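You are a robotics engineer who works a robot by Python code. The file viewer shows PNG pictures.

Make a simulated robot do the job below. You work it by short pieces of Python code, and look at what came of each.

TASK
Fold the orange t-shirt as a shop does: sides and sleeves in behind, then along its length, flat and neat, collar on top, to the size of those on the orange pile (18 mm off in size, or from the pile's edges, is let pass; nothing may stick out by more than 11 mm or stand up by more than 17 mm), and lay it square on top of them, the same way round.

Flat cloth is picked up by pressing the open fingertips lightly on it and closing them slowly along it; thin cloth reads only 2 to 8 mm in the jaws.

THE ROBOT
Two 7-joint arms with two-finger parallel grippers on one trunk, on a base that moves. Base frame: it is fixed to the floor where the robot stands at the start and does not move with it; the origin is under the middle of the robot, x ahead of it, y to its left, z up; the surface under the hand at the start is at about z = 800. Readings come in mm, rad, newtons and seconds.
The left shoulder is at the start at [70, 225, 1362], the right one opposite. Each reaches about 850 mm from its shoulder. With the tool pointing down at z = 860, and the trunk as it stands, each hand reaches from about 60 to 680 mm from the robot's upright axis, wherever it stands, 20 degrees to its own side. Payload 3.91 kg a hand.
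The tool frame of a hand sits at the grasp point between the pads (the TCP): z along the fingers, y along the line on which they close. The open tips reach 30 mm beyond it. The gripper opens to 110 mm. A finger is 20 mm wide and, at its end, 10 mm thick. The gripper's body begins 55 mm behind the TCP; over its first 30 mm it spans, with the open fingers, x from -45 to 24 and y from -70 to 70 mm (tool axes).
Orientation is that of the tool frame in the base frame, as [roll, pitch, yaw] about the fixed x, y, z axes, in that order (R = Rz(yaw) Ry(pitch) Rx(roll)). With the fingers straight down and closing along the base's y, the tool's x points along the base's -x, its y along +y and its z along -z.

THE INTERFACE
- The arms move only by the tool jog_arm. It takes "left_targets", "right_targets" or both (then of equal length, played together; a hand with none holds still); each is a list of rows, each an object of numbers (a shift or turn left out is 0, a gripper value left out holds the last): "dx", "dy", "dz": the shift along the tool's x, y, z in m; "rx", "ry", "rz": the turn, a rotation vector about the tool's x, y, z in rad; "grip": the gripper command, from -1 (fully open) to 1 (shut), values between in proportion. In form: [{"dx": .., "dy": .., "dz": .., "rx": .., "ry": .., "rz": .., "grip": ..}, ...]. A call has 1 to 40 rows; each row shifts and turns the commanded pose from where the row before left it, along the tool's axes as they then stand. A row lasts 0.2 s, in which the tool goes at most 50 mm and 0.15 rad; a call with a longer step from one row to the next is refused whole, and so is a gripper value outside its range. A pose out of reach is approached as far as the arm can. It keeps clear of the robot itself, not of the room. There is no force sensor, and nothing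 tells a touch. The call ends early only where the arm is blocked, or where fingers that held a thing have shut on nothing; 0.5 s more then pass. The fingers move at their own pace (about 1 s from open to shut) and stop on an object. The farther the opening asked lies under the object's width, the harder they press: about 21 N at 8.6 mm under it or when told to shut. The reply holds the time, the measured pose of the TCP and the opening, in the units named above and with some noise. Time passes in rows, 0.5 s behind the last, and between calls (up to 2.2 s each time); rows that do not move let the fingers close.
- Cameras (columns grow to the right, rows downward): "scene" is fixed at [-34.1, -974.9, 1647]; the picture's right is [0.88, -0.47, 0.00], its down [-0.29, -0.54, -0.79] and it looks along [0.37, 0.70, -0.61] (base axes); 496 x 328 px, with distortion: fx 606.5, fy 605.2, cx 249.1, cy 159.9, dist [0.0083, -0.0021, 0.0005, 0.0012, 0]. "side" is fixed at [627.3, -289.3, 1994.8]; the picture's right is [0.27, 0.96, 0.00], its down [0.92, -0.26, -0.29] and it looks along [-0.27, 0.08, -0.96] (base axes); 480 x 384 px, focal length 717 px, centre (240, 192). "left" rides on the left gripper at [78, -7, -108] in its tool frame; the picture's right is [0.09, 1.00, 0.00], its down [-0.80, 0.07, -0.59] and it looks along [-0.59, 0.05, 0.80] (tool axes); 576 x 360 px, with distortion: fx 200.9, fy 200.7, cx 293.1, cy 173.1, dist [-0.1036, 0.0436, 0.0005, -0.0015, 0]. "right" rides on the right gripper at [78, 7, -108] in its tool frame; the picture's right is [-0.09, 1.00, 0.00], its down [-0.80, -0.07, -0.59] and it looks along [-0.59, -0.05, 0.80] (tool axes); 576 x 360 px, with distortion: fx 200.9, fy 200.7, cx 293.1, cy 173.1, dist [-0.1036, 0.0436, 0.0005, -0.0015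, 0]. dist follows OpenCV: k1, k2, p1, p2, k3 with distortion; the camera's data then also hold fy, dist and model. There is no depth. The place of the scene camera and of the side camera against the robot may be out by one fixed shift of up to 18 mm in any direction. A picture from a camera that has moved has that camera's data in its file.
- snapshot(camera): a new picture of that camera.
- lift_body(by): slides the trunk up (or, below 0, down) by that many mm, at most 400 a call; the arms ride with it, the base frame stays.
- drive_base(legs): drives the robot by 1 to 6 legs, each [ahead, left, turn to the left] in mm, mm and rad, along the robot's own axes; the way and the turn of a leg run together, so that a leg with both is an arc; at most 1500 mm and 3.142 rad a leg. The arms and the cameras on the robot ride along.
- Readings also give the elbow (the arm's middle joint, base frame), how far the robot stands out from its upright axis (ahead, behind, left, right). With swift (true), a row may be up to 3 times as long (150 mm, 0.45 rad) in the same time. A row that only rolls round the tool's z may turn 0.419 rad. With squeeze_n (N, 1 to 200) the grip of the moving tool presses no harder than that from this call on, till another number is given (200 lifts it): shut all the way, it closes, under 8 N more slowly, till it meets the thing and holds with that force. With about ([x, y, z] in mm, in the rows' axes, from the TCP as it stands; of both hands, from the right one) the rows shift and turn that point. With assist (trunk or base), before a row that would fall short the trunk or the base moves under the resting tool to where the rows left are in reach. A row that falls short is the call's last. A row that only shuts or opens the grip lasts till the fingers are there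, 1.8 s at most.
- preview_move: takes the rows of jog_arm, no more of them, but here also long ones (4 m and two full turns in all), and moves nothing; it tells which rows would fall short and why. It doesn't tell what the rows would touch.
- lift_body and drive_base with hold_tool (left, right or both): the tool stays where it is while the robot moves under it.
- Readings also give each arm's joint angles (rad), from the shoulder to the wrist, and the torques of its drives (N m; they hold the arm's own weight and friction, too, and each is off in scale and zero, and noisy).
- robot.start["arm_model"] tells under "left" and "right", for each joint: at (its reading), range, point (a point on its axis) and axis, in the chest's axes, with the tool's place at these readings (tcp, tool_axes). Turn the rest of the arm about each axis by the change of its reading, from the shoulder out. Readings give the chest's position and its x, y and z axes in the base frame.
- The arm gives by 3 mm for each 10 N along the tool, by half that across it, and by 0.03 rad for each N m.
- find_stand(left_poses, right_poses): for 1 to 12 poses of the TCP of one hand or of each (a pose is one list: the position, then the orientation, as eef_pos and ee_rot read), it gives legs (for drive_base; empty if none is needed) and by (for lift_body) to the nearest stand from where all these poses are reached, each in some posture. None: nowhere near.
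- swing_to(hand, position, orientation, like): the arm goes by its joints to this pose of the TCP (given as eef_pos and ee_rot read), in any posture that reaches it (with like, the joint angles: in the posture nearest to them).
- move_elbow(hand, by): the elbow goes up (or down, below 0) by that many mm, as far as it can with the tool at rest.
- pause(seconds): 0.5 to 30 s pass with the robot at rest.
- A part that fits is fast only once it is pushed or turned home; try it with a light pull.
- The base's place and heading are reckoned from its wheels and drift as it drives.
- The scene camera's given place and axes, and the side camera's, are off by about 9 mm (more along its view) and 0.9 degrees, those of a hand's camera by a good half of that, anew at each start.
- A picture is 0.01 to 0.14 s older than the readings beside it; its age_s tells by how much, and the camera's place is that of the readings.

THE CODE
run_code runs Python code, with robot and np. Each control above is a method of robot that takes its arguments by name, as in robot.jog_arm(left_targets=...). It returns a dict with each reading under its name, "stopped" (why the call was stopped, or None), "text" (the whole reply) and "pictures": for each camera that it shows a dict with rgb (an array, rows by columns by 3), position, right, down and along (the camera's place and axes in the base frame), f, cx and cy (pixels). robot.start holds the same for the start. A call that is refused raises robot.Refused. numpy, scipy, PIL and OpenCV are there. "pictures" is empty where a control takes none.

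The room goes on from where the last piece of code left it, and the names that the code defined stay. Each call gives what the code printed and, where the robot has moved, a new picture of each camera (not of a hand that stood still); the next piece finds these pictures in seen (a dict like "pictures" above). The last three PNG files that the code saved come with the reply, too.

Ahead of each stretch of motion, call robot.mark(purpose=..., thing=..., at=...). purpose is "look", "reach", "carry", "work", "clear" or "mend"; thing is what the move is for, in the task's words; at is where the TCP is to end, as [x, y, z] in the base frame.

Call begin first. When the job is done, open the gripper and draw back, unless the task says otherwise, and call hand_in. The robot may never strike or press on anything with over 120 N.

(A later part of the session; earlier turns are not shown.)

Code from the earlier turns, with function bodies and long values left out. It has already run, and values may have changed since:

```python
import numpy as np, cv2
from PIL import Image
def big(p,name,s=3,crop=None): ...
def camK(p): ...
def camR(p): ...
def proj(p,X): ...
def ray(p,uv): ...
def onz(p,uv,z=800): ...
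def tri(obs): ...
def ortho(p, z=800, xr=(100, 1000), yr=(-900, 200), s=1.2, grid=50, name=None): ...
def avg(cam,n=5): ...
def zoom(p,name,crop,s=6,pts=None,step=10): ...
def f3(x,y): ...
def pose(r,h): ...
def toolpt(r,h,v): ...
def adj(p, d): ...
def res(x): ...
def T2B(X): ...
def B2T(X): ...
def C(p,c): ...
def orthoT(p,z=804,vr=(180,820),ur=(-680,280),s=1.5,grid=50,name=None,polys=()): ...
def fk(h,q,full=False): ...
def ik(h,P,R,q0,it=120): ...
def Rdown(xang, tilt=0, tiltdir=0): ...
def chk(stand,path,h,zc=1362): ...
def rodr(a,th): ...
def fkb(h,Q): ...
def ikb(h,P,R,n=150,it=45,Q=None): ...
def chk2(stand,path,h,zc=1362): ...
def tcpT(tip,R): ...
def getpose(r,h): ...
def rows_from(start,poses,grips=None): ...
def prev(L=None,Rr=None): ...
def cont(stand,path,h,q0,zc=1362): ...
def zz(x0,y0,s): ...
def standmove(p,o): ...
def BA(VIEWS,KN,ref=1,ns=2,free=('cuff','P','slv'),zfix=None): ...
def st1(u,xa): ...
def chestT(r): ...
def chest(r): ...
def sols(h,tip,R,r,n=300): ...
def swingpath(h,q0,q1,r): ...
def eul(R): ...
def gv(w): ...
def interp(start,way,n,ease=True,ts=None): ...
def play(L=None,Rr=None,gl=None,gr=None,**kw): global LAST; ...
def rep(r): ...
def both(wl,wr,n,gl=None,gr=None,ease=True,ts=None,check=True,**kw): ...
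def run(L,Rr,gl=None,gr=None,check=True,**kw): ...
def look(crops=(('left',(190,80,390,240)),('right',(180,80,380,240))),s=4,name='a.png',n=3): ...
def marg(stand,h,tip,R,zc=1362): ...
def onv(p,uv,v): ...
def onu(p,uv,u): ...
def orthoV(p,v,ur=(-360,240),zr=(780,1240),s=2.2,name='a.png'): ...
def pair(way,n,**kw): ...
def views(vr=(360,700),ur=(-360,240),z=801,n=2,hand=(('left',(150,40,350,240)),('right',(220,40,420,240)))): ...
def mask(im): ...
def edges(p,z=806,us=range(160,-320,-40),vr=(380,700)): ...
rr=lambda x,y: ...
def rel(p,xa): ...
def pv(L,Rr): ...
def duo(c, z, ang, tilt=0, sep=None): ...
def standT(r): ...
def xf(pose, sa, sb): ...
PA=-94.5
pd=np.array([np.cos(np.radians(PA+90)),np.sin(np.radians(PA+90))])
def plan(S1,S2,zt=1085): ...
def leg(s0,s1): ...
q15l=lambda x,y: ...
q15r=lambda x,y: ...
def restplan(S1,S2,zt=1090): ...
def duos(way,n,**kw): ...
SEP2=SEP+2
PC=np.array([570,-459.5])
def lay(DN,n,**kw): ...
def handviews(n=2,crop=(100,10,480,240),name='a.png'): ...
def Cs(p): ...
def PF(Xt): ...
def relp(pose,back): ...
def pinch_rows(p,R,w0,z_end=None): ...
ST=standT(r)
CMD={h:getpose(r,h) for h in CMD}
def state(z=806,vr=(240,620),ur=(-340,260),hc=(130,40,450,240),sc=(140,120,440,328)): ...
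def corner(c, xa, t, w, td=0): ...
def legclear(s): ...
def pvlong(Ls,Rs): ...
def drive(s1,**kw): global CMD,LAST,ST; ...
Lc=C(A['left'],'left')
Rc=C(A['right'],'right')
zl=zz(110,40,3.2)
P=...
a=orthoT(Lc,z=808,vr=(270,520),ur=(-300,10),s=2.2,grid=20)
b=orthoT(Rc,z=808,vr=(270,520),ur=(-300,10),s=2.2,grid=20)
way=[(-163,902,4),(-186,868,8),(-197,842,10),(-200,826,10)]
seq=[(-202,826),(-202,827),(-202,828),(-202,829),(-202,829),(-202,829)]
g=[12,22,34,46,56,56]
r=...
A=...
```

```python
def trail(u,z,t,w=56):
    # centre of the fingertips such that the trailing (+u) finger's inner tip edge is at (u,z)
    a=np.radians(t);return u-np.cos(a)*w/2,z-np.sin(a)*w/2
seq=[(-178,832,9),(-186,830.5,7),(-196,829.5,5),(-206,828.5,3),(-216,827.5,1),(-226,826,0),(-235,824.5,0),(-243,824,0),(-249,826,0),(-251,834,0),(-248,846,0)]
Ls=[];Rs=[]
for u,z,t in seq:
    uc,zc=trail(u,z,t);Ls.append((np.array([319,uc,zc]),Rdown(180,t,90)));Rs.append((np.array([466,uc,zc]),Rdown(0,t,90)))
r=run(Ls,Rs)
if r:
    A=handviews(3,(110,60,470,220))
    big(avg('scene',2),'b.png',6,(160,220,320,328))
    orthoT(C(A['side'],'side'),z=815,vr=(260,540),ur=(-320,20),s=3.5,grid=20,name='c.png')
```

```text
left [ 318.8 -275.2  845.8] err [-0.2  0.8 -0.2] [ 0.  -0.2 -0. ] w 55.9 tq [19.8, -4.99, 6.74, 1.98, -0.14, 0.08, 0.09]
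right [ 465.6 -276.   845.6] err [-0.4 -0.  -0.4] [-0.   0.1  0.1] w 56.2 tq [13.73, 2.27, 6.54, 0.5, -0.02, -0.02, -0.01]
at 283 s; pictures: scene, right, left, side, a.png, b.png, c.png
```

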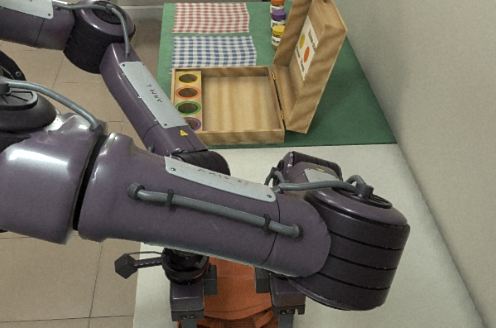

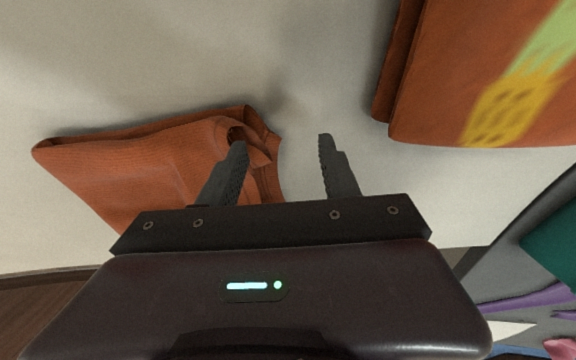

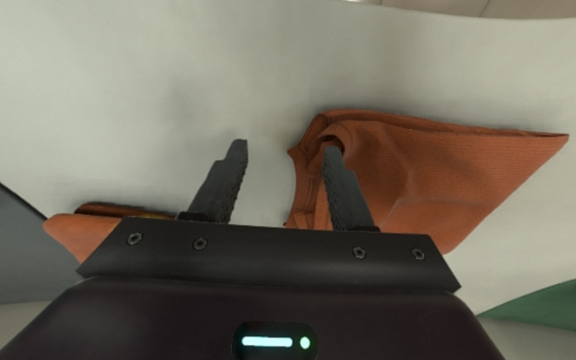

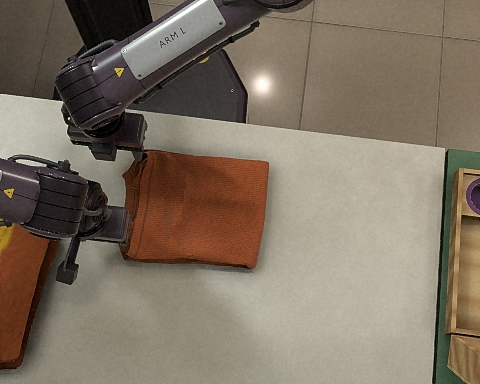

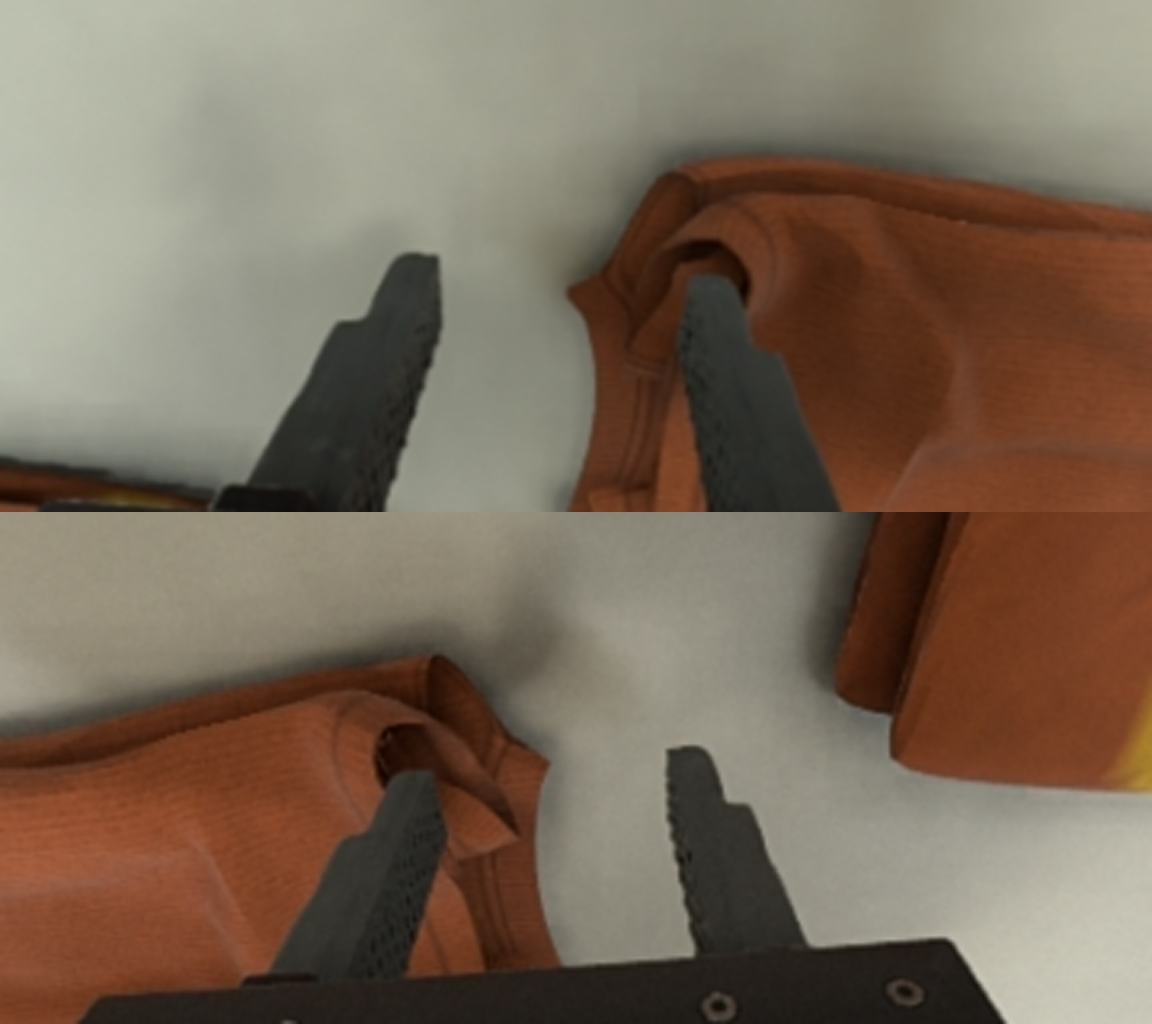

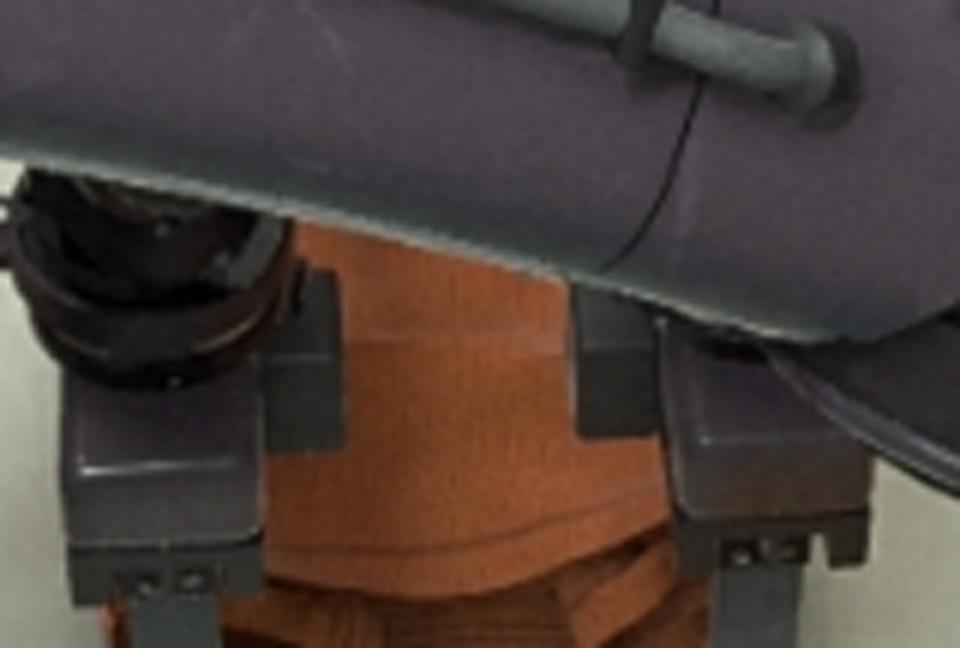

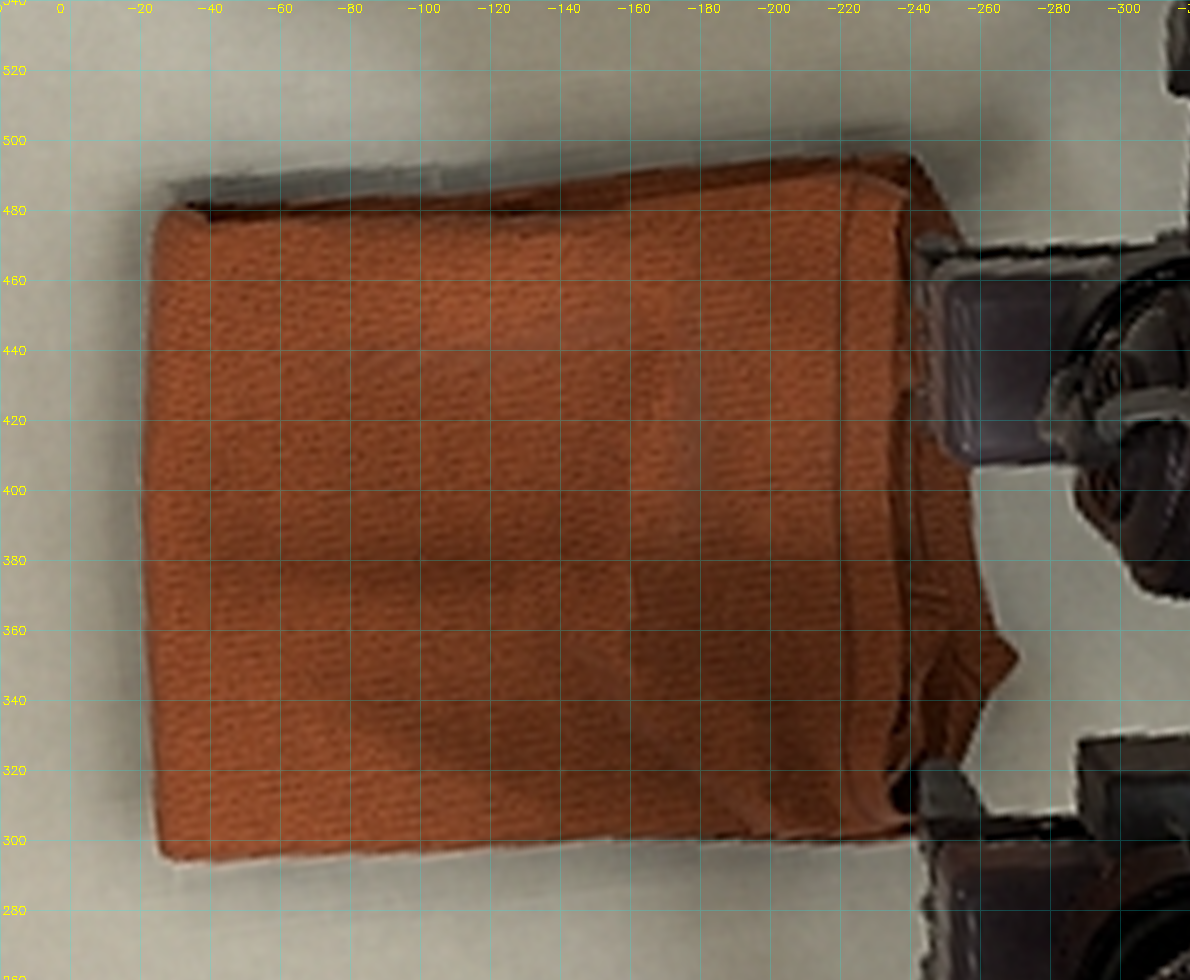

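```python
Lc=C(A['left'],'left');Rc=C(A['right'],'right');Sd=C(A['side'],'side')
big(A['left'],'b.png',8,(260,95,400,220));big(A['right'],'c.png',8,(170,90,310,215))
a=orthoT(Lc,z=806,vr=(280,400),ur=(-290,-160),s=5,grid=10);b=orthoT(Rc,z=806,vr=(390,510),ur=(-290,-160),s=5,grid=10)
Image.fromarray(np.hstack([a,b])).save('a.png')
```

```text
at 283 s; pictures: b.png, c.png, a.png
```

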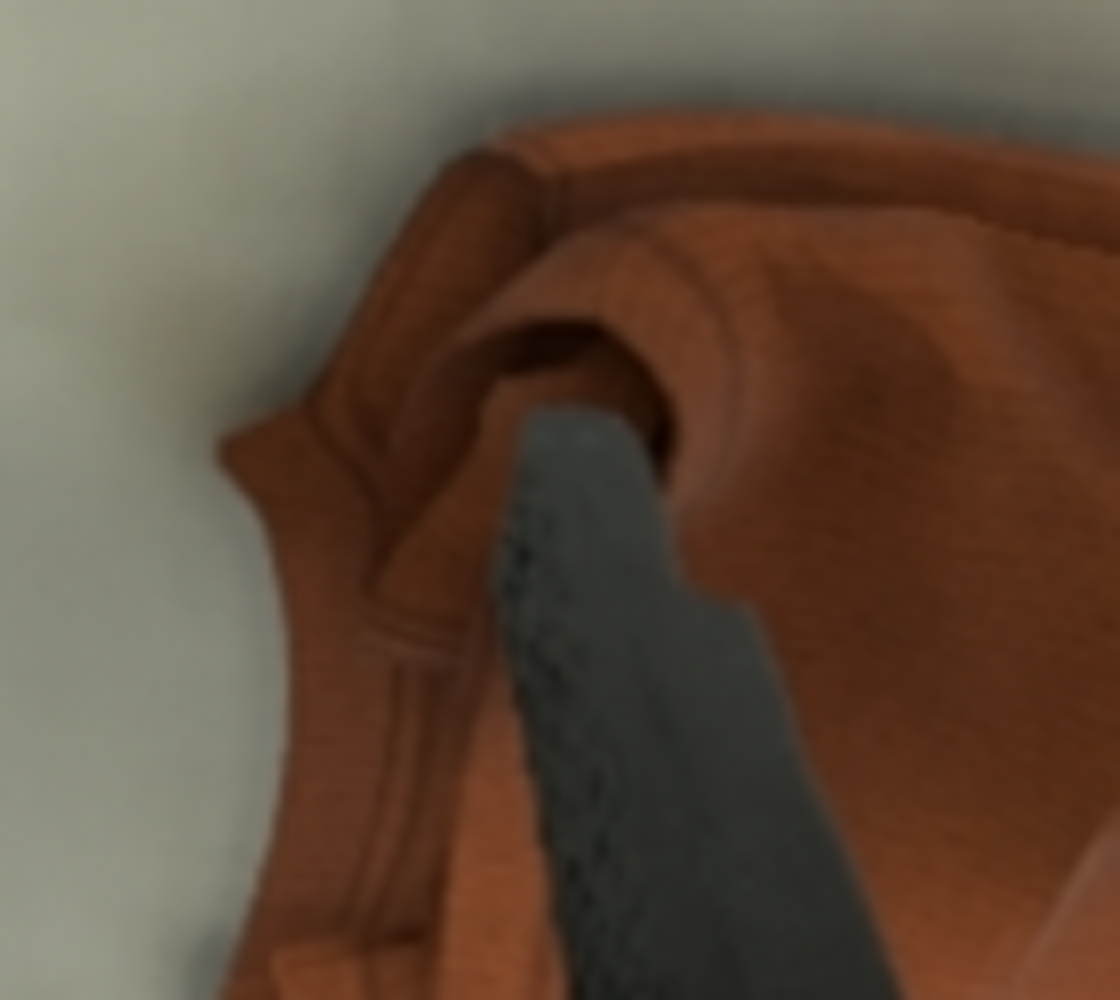

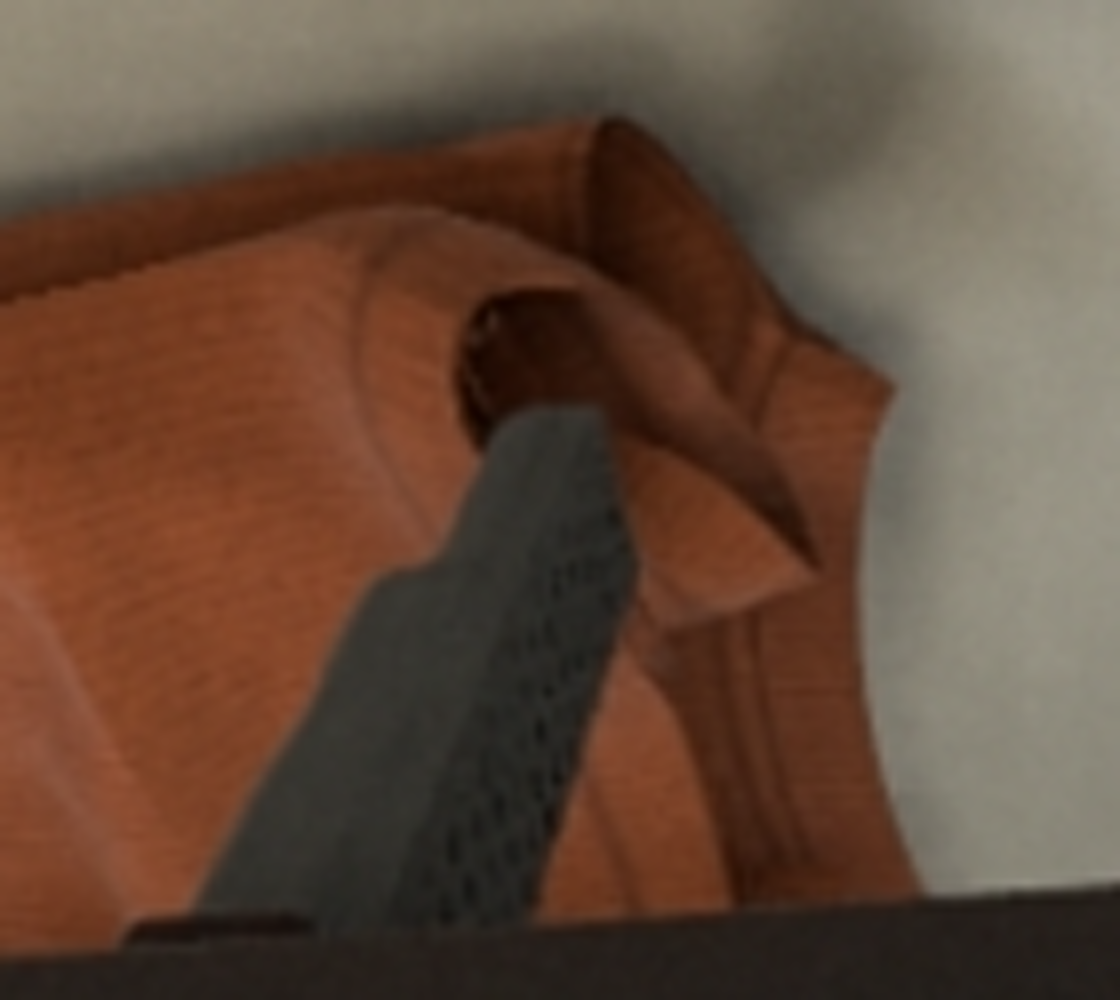

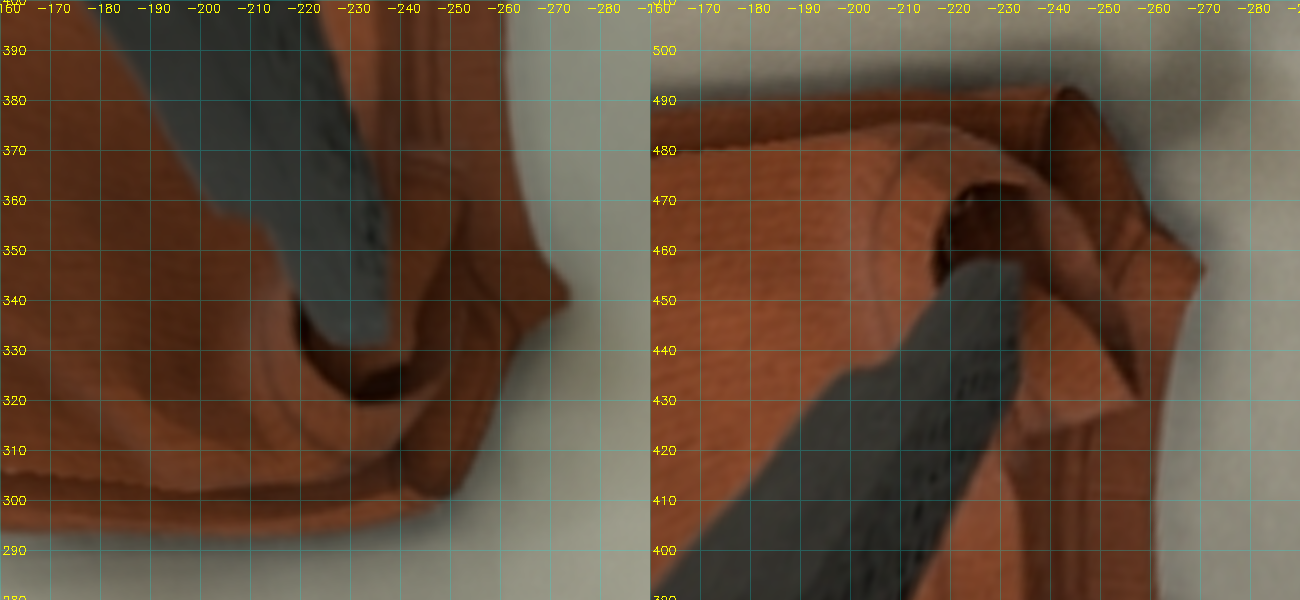

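```python
def g6(v,xa,ui,zo,w,dz=5.5):
    t=min(np.degrees(np.arcsin(dz/(w+10))),11);a=np.radians(t)
    return np.array([v,ui-np.cos(a)*w/2,zo+np.sin(a)*(w/2+10)]),Rdown(xa,t,90)
VL,VR,UIL,UIR=318.5,468.5,-185,-183
robot.mark(purpose='reach',thing='orange t-shirt: both corners of the collar end, all layers',at=[float(x) for x in T2B(np.array([VL,-213,838.]))])
pl=g6(VL,180,UIL,802.4,56);pr=g6(VR,0,UIR,802.4,56)
def ap(p): return [(p[0]*[1,0,0]+[0,-262,855],p[1]),(p[0]+[0,-12,50],p[1]),(p[0]+[0,0,36],p[1]),(p[0]+[0,0,16],p[1])]
L=interp(CMD['left'],ap(pl),8,ease=False);Rr=interp(CMD['right'],ap(pr),8,ease=False)
for dz in (10,5,2,.5,0):
    L.append((pl[0]+[0,0,dz],pl[1]));Rr.append((pr[0]+[0,0,dz],pr[1]))
r=run(L,Rr)
if r:
    A=handviews(3,(150,70,430,220))
    orthoT(C(A['side'],'side'),z=815,vr=(260,540),ur=(-320,20),s=3.5,grid=20,name='c.png')
```

```text
left [ 318.5 -213.2  806.6] err [-0.  -0.3  1. ] [ 0.1 -0.1 -0. ] w 55.9 tq [17.71, -3.85, 5.43, 2.11, -0.08, 0.12, 0.15]
right [ 468.6 -210.   807.7] err [0.1 0.9 2.1] [ 0.2 -0.2  0.2] w 56.2 tq [11.85, 1.43, 4.93, 0.65, 0.11, 0.05, 0.02]
at 286 s; pictures: scene, right, left, side, a.png, c.png
```

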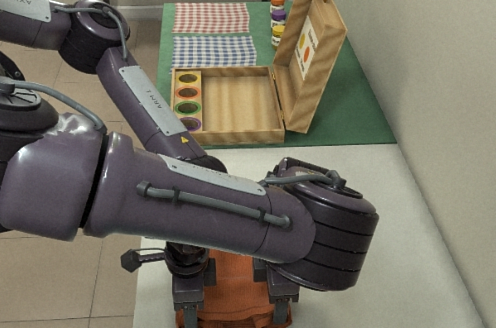

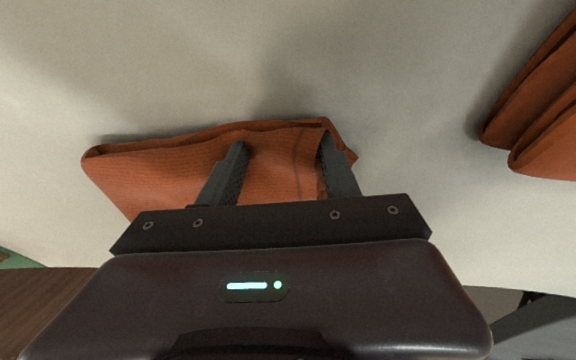

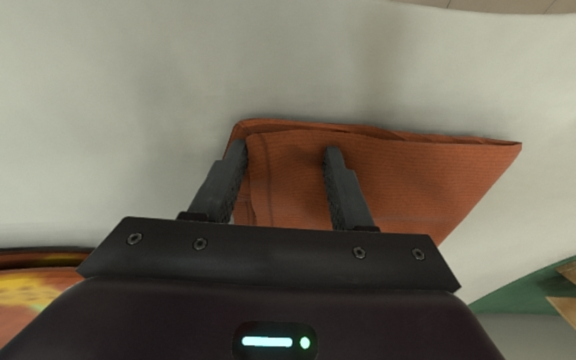

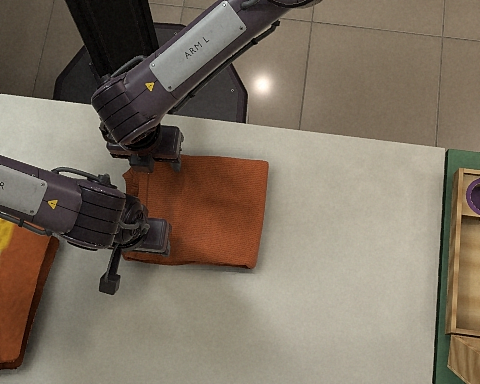

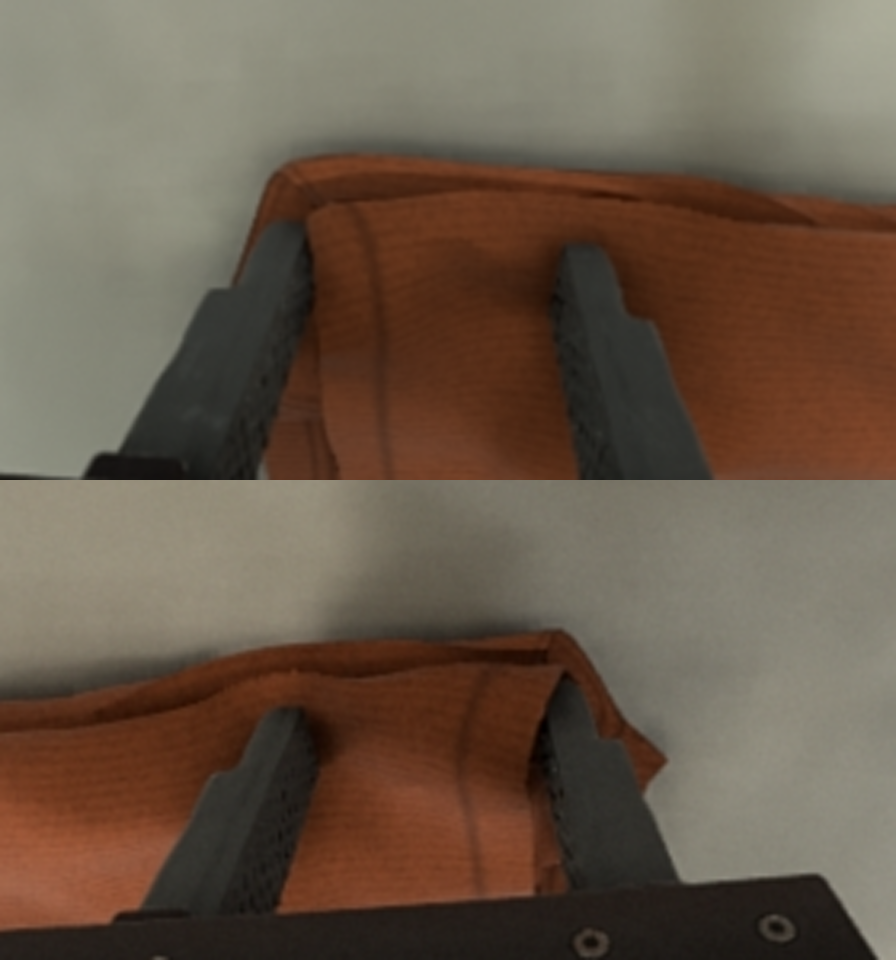

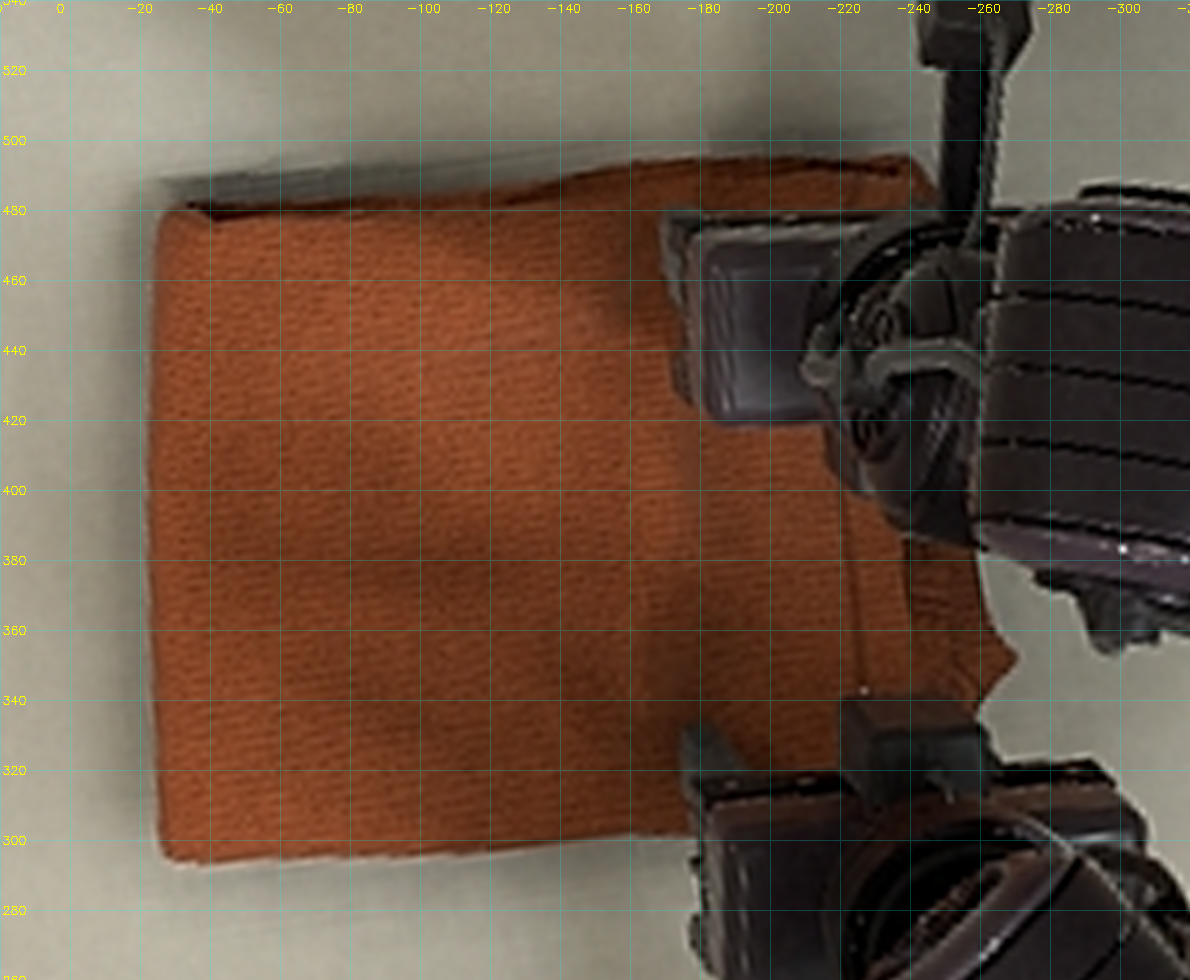

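```python
def g6(v,xa,ui,zo,w,dz=7.5):
    t=min(np.degrees(np.arcsin(min(dz/(w+10),.9))),12.5);a=np.radians(t)
    return np.array([v,ui-np.cos(a)*w/2,zo+np.sin(a)*(w/2+10)]),Rdown(xa,t,90)
g=[56,56,52,48,44,40,36,32,28,24,20,16,12,6,0,0,0]
wl_=[56,56,55,51.5,47.5,43.5,39.5,35.5,31.5,27.5,23.5,19.5,16,14,13,13,13]
L=[g6(VL,180,UIL,801.2,w) for w in wl_];Rr=[g6(VR,0,UIR,801.8,w) for w in wl_]
r=run(L,Rr,g,g)
if r:
    A=handviews(3,(170,70,410,220))
    orthoT(C(A['side'],'side'),z=815,vr=(260,540),ur=(-320,20),s=3.5,grid=20,name='c.png')
    big(avg('scene',2),'b.png',6,(160,220,320,328))
```

```text
left [ 319.2 -192.8  807.5] err [ 0.7 -1.4  2.7] [ 0.1  0.1 -0.2] w 10.7 tq [17.75, -3.02, 4.31, 0.75, -0.34, -0.27, 0.09]
right [ 467.9 -189.4  808.1] err [-0.6 -0.1  2.8] [ 0.2 -0.  -0.2] w 12.2 tq [12.39, 1.44, 4.72, 0.33, 0.54, -0.23, 0.04]
at 290 s; pictures: scene, right, left, side, a.png, c.png, b.png
```

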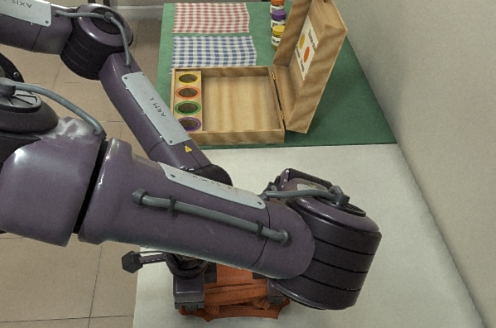

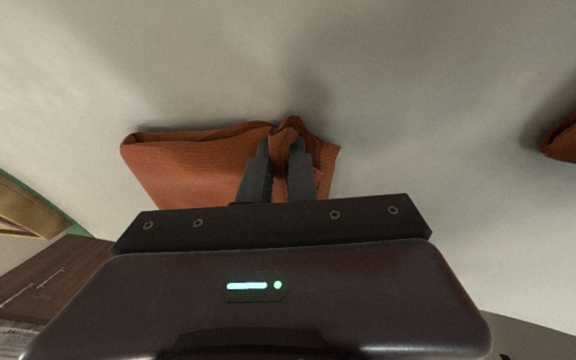

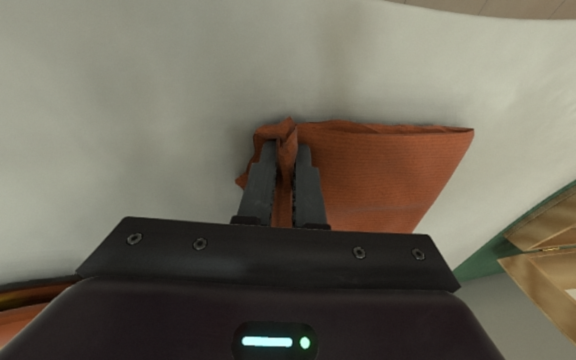

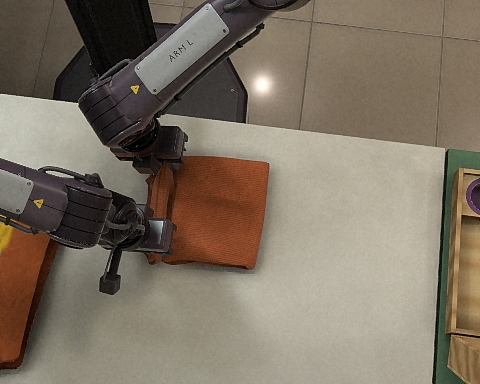

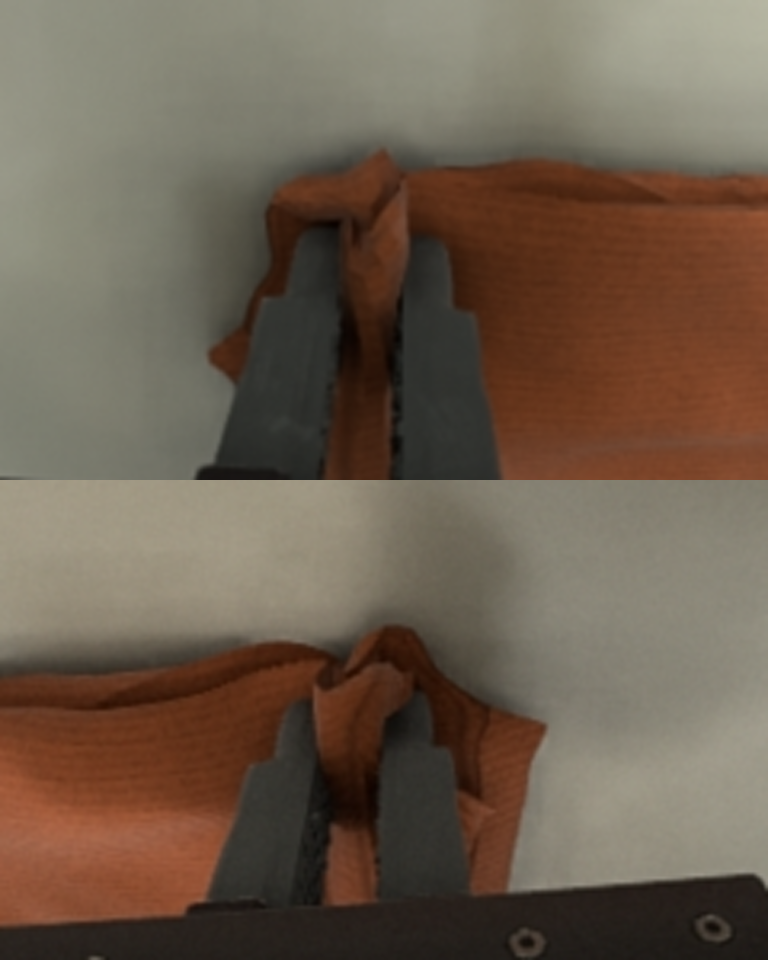

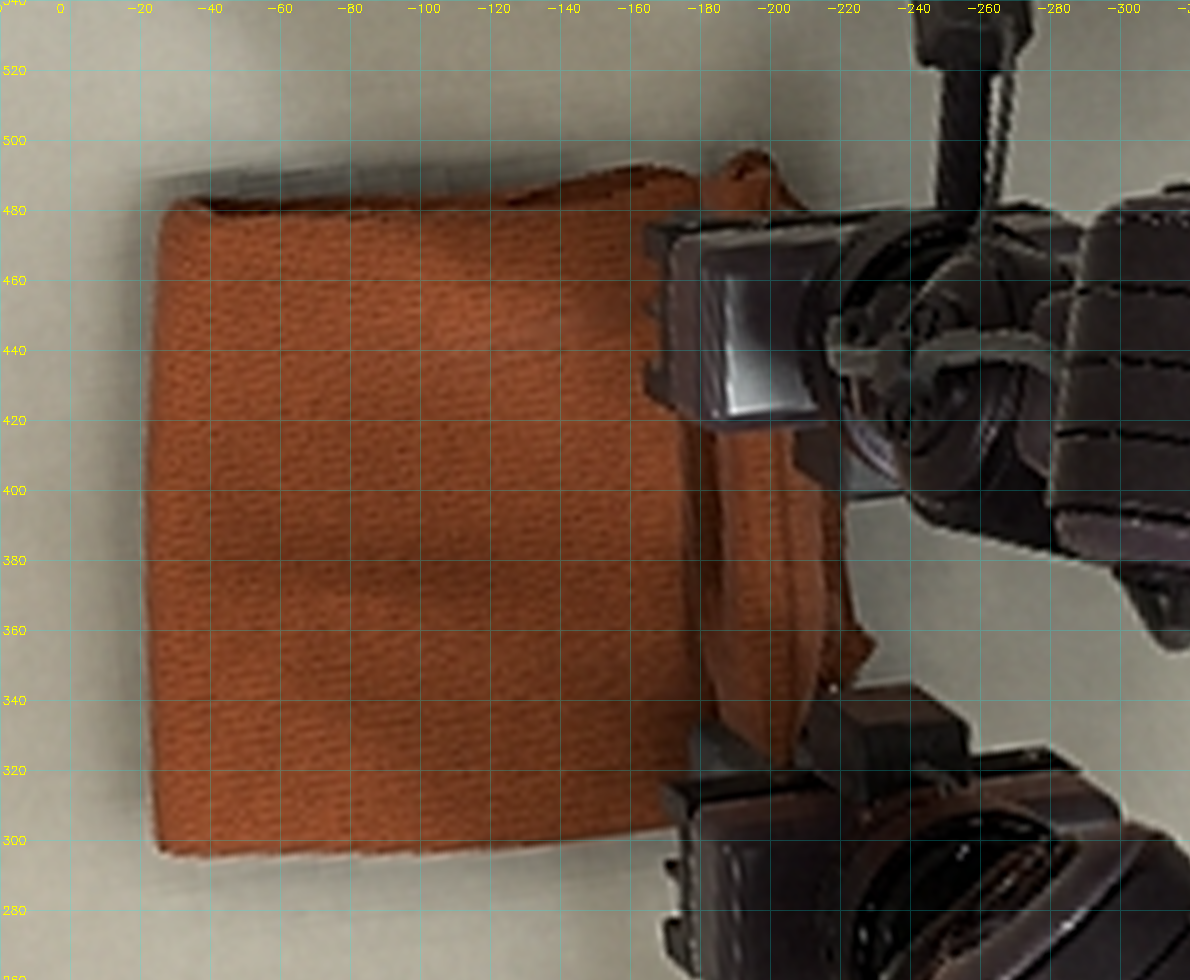

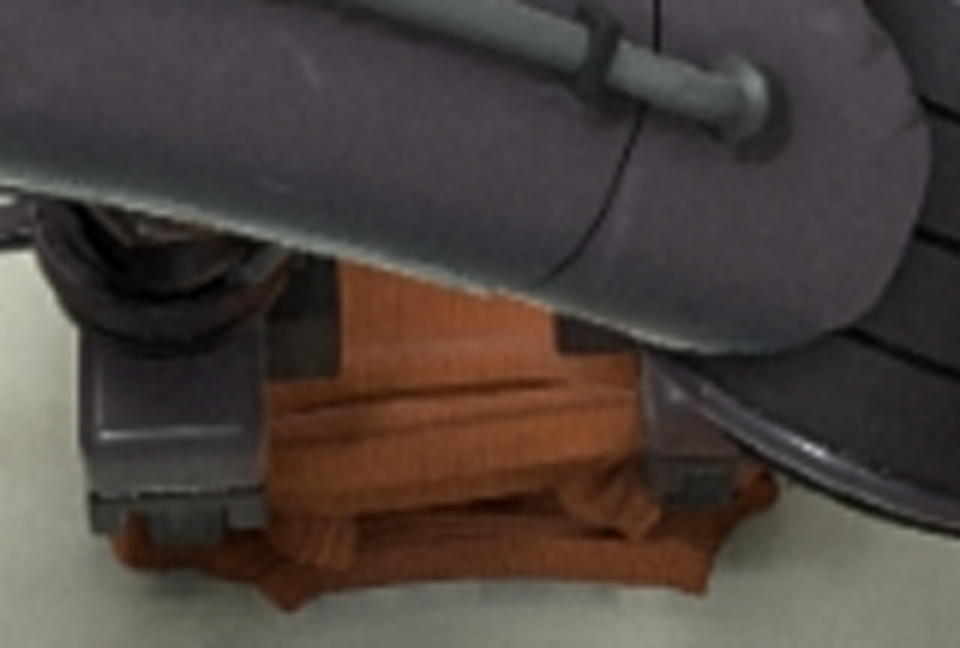

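```python
robot.mark(purpose='carry',thing='orange t-shirt: turn it front up onto the orange pile',at=[float(x) for x in T2B(np.array([620,-385,880.]))])
pl,pr=CMD['left'][0],CMD['right'][0]
way=[([0,0,8],12.5),([0,4,32],12),([0,12,65],9)]
r=both([(pl+d,Rdown(180,t,90)) for d,t in way],[(pr+d,Rdown(0,t,90)) for d,t in way],7)
if r:
    A=handviews(3,(150,60,430,220))
    orthoT(C(A['side'],'side'),z=815,vr=(260,540),ur=(-320,20),s=3.5,grid=20,name='c.png')
    big(avg('scene',2),'b.png',6,(160,210,320,328))
```

```text
left [ 318.7 -179.5  869.8] err [ 0.2 -0.2  0. ] [0.3 0.  0.2] w 10.4 tq [21.53, -3.1, 6.75, 1.35, -0.52, 0.04, 0.08]
right [ 469.  -177.1  870.8] err [0.5 0.2 0.4] [ 0.2 -0.2 -0.1] w 11.5 tq [14.45, 1.14, 6.55, -0.22, 0.49, -0.31, -0.08]
at 294 s; pictures: scene, right, left, side, a.png, c.png, b.png
```

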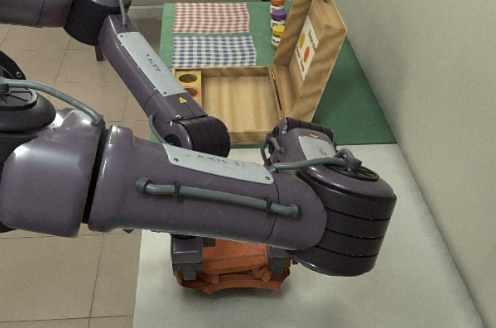

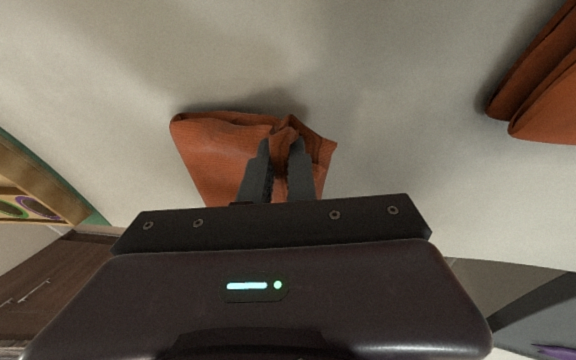

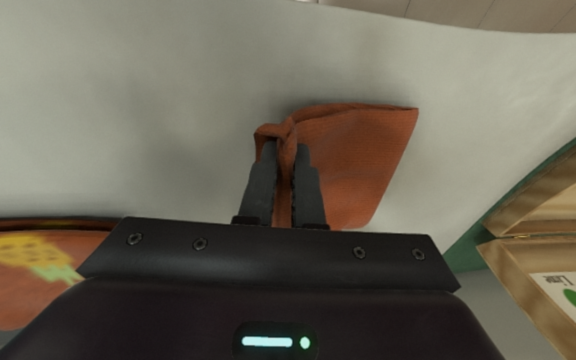

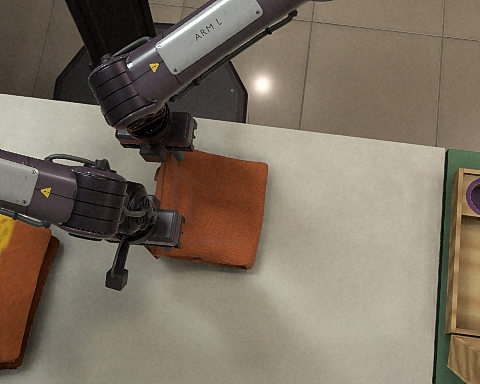

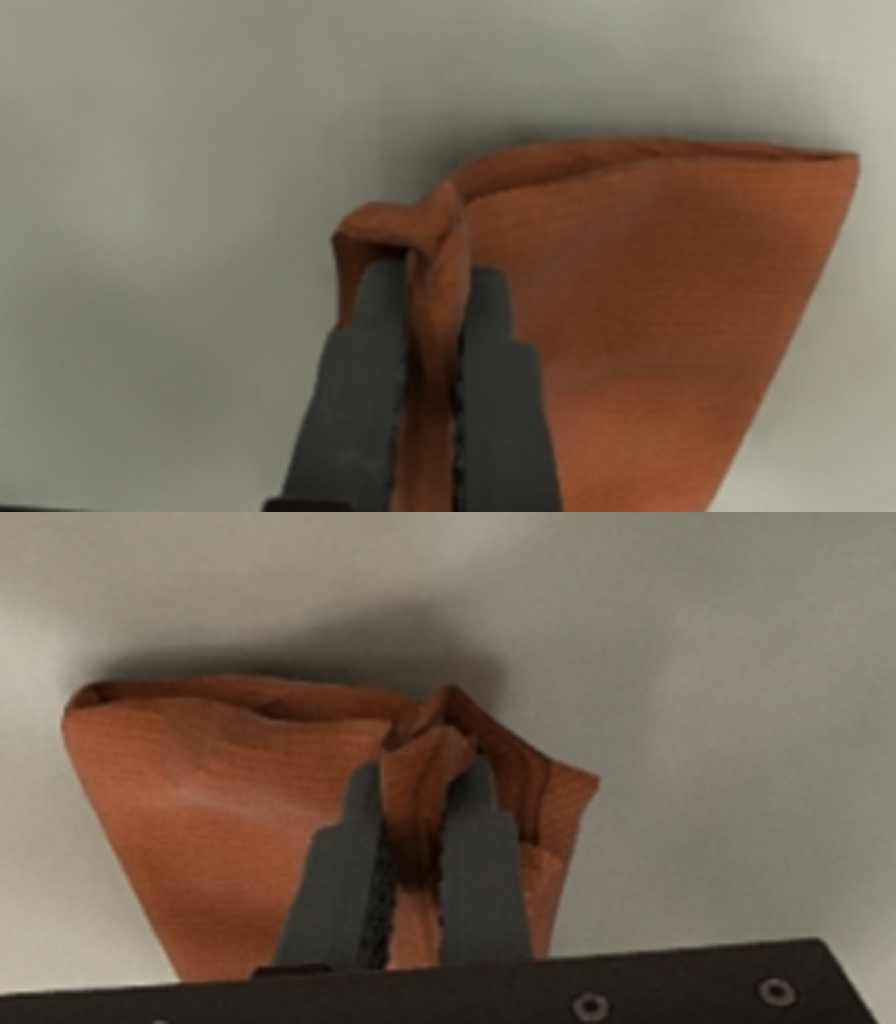

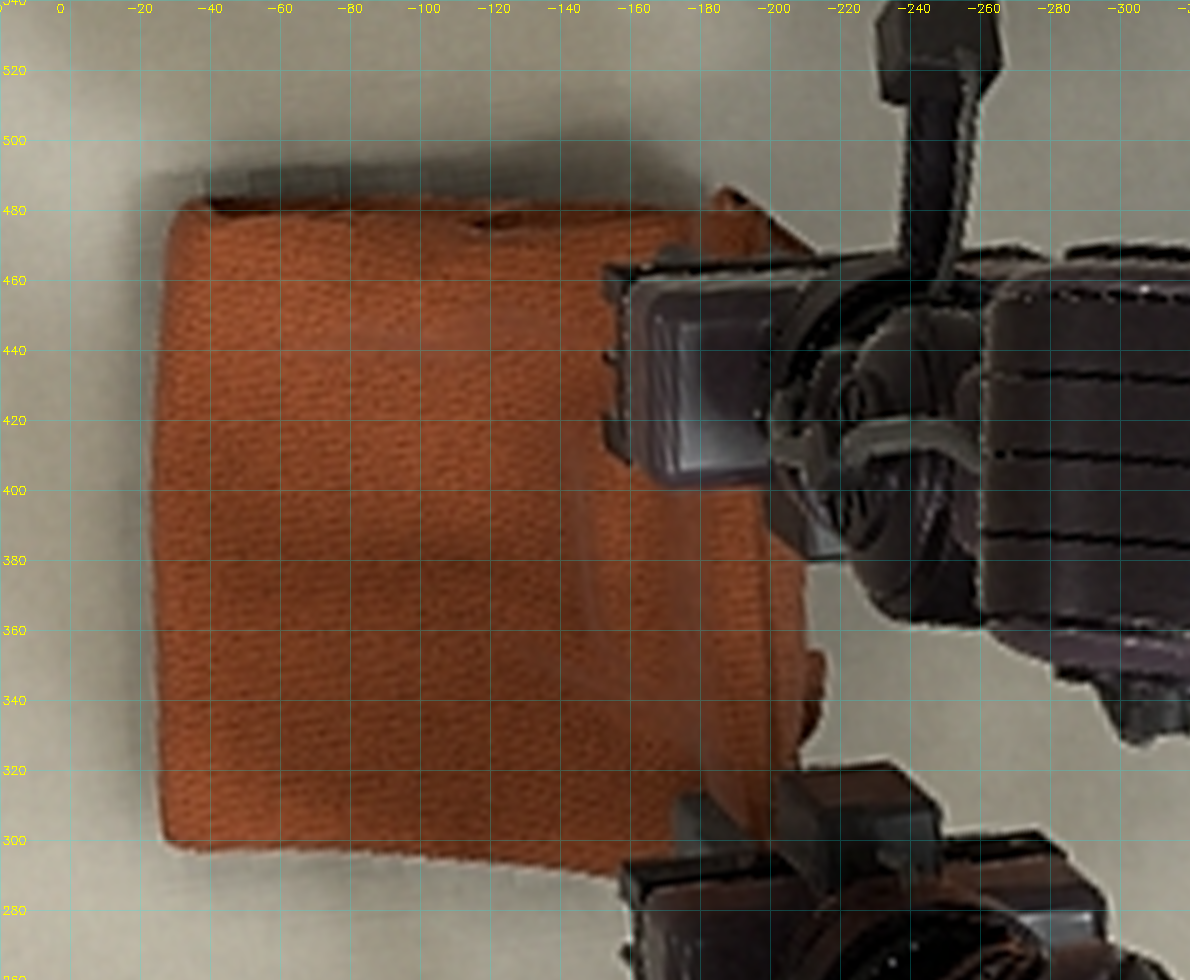

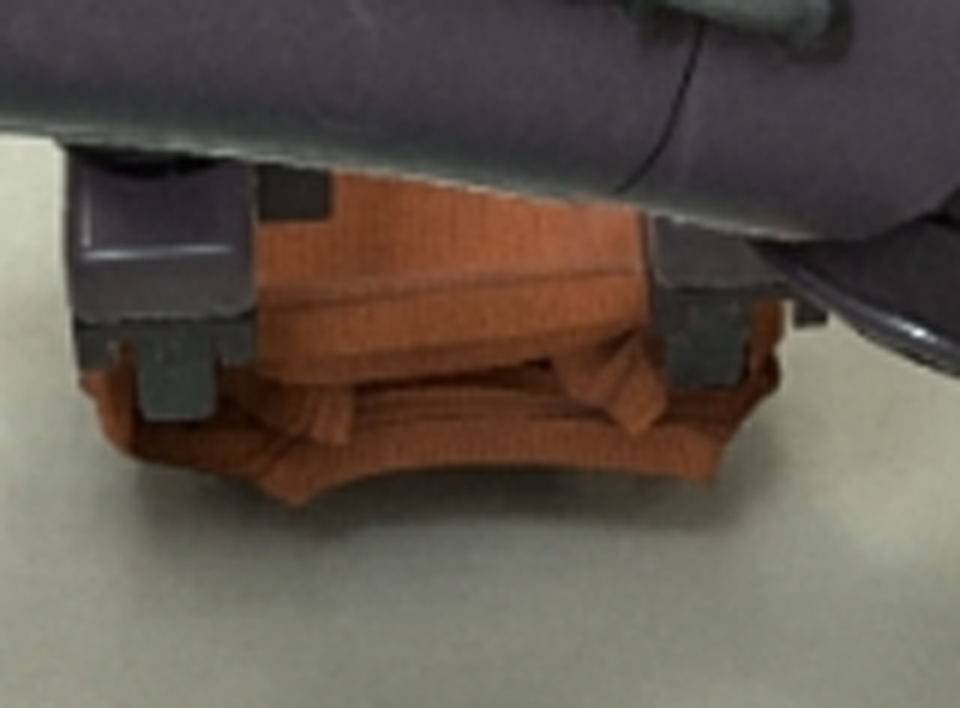

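```python
print(PC,pd,PA,SEP2)
SEP2=150.
for S7 in [(60,-290,-20),(40,-315,-15),(80,-280,-20),(60,-290,-12),(-5,-347,-10)]:
    Ls=[];Rs=[];out=[]
    W=[(-118,1030,0),(-118,990,5),(-40,960,15),(45,855,20),(20,850,20),(135,850,20),(135,850,0),(45,855,0)]
    for a,z,t in W:
        pl,pr=duo(PC+pd*a,z,PA,t,SEP2)
        Ls.append(xf(pl,S7,ST));Rs.append(xf(pr,S7,ST))
        out.append((float(marg(S7,'left',*pl)),float(marg(S7,'right',*pr))))
    pl,pr=duo((385,-145),985,0,0,SEP2)
    print(S7,legclear(S7),((Ls[0][0]+Rs[0][0])/2).round(),out);pvlong([pl]+Ls,[pr]+Rs)
big(A['right'],'a.png',2.2)
```

```text
[ 570.  -459.5] [ 0.99691733 -0.0784591 ] -94.5 171.540378671277
(60, -290, -20) 320 [ 362. -137. 1030.] [(0.23, 0.35), (0.29, 0.43), (0.3, 0.5), (0.55, 0.65), (0.57, 0.66), (0.61, 0.28), (0.22, -1.0), (0.41, 0.31)]
left hand would fall short: row 8 (row 8: joint 3 at its end (1 is at the shoulder); short by 3.0 mm and 0.087 rad; another posture of the arm reaches the last pose; with assist the robot looks for a place from which the rows are in reach)
right hand would fall short: row 8, 9 (row 8: joint 3 at its end (1 is at the shoulder); short by 13.0 mm and 0.349 rad; another posture of the arm reaches the last pose; with assist the robot looks for a place from which the rows are in reach)
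(40, -315, -15) 315 [ 374. -138. 1030.] [(0.2, 0.3), (0.28, 0.41), (0.32, 0.48), (0.56, 0.67), (0.66, 0.67), (0.5, 0.33), (-1.0, -1.0), (0.4, 0.34)]
left hand would fall short: row 8, 9 (row 8: joint 3 at its end (1 is at the shoulder); short by 6.0 mm and 0.209 rad; another posture of the arm reaches the last pose; with assist the robot looks for a place from which the rows are in reach)
right hand would fall short: row 8, 9 (row 8: joint 3 at its end (1 is at the shoulder); short by 12.0 mm and 0.349 rad; another posture of the arm reaches the last pose; with assist the robot looks for a place from which the rows are in reach)
(80, -280, -20) 316 [ 358. -159. 1030.] [(0.26, 0.32), (0.31, 0.4), (0.28, 0.5), (0.54, 0.67), (0.49, 0.68), (0.61, 0.41), (0.29, -1.0), (0.45, 0.38)]
right hand would fall short: row 8, 9 (row 8: joint 3 at its end (1 is at the shoulder); short by 8.0 mm and 0.279 rad; another posture of the arm reaches the last pose; with assist the robot looks for a place from which the rows are in reach)
(60, -290, -12) 320 [ 389. -190. 1030.] [(0.24, 0.22), (0.32, 0.34), (0.32, 0.48), (0.55, 0.68), (0.58, 0.7), (0.37, 0.59), (-1.0, -1.0), (0.28, 0.44)]
left hand would fall short: row 8, 9 (row 8: joint 3 at its end (1 is at the shoulder); short by 8.0 mm and 0.262 rad; another posture of the arm reaches the last pose; with assist the robot looks for a place from which the rows are in reach)
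right hand would fall short: row 8, 9 (row 8: joint 3 at its end (1 is at the shoulder); short by 7.0 mm and 0.209 rad; another posture of the arm reaches the last pose; with assist the robot looks for a place from which the rows are in reach)
(-5, -347, -10) 328 [ 403. -117. 1030.] [(0.24, 0.3), (0.28, 0.41), (0.42, 0.48), (0.59, 0.62), (0.59, 0.66), (0.09, -1.0), (-1.0, -1.0), (0.28, 0.22)]
left hand would fall short: row 7, 8, 9 (row 7: joint 3 at its end (1 is at the shoulder); short by 19.0 mm and 0.0 rad; another posture of the arm reaches the last pose; with assist the robot looks for a place from which the rows are in reach)
right hand would fall short: row 7, 8, 9 (row 7: joint 3 at its end (1 is at the shoulder); short by 29.0 mm and 0.0 rad; another posture of the arm reaches the last pose; with assist the robot looks for a place from which the rows are in reach)
at 294 s; pictures: scene, side, a.png
```

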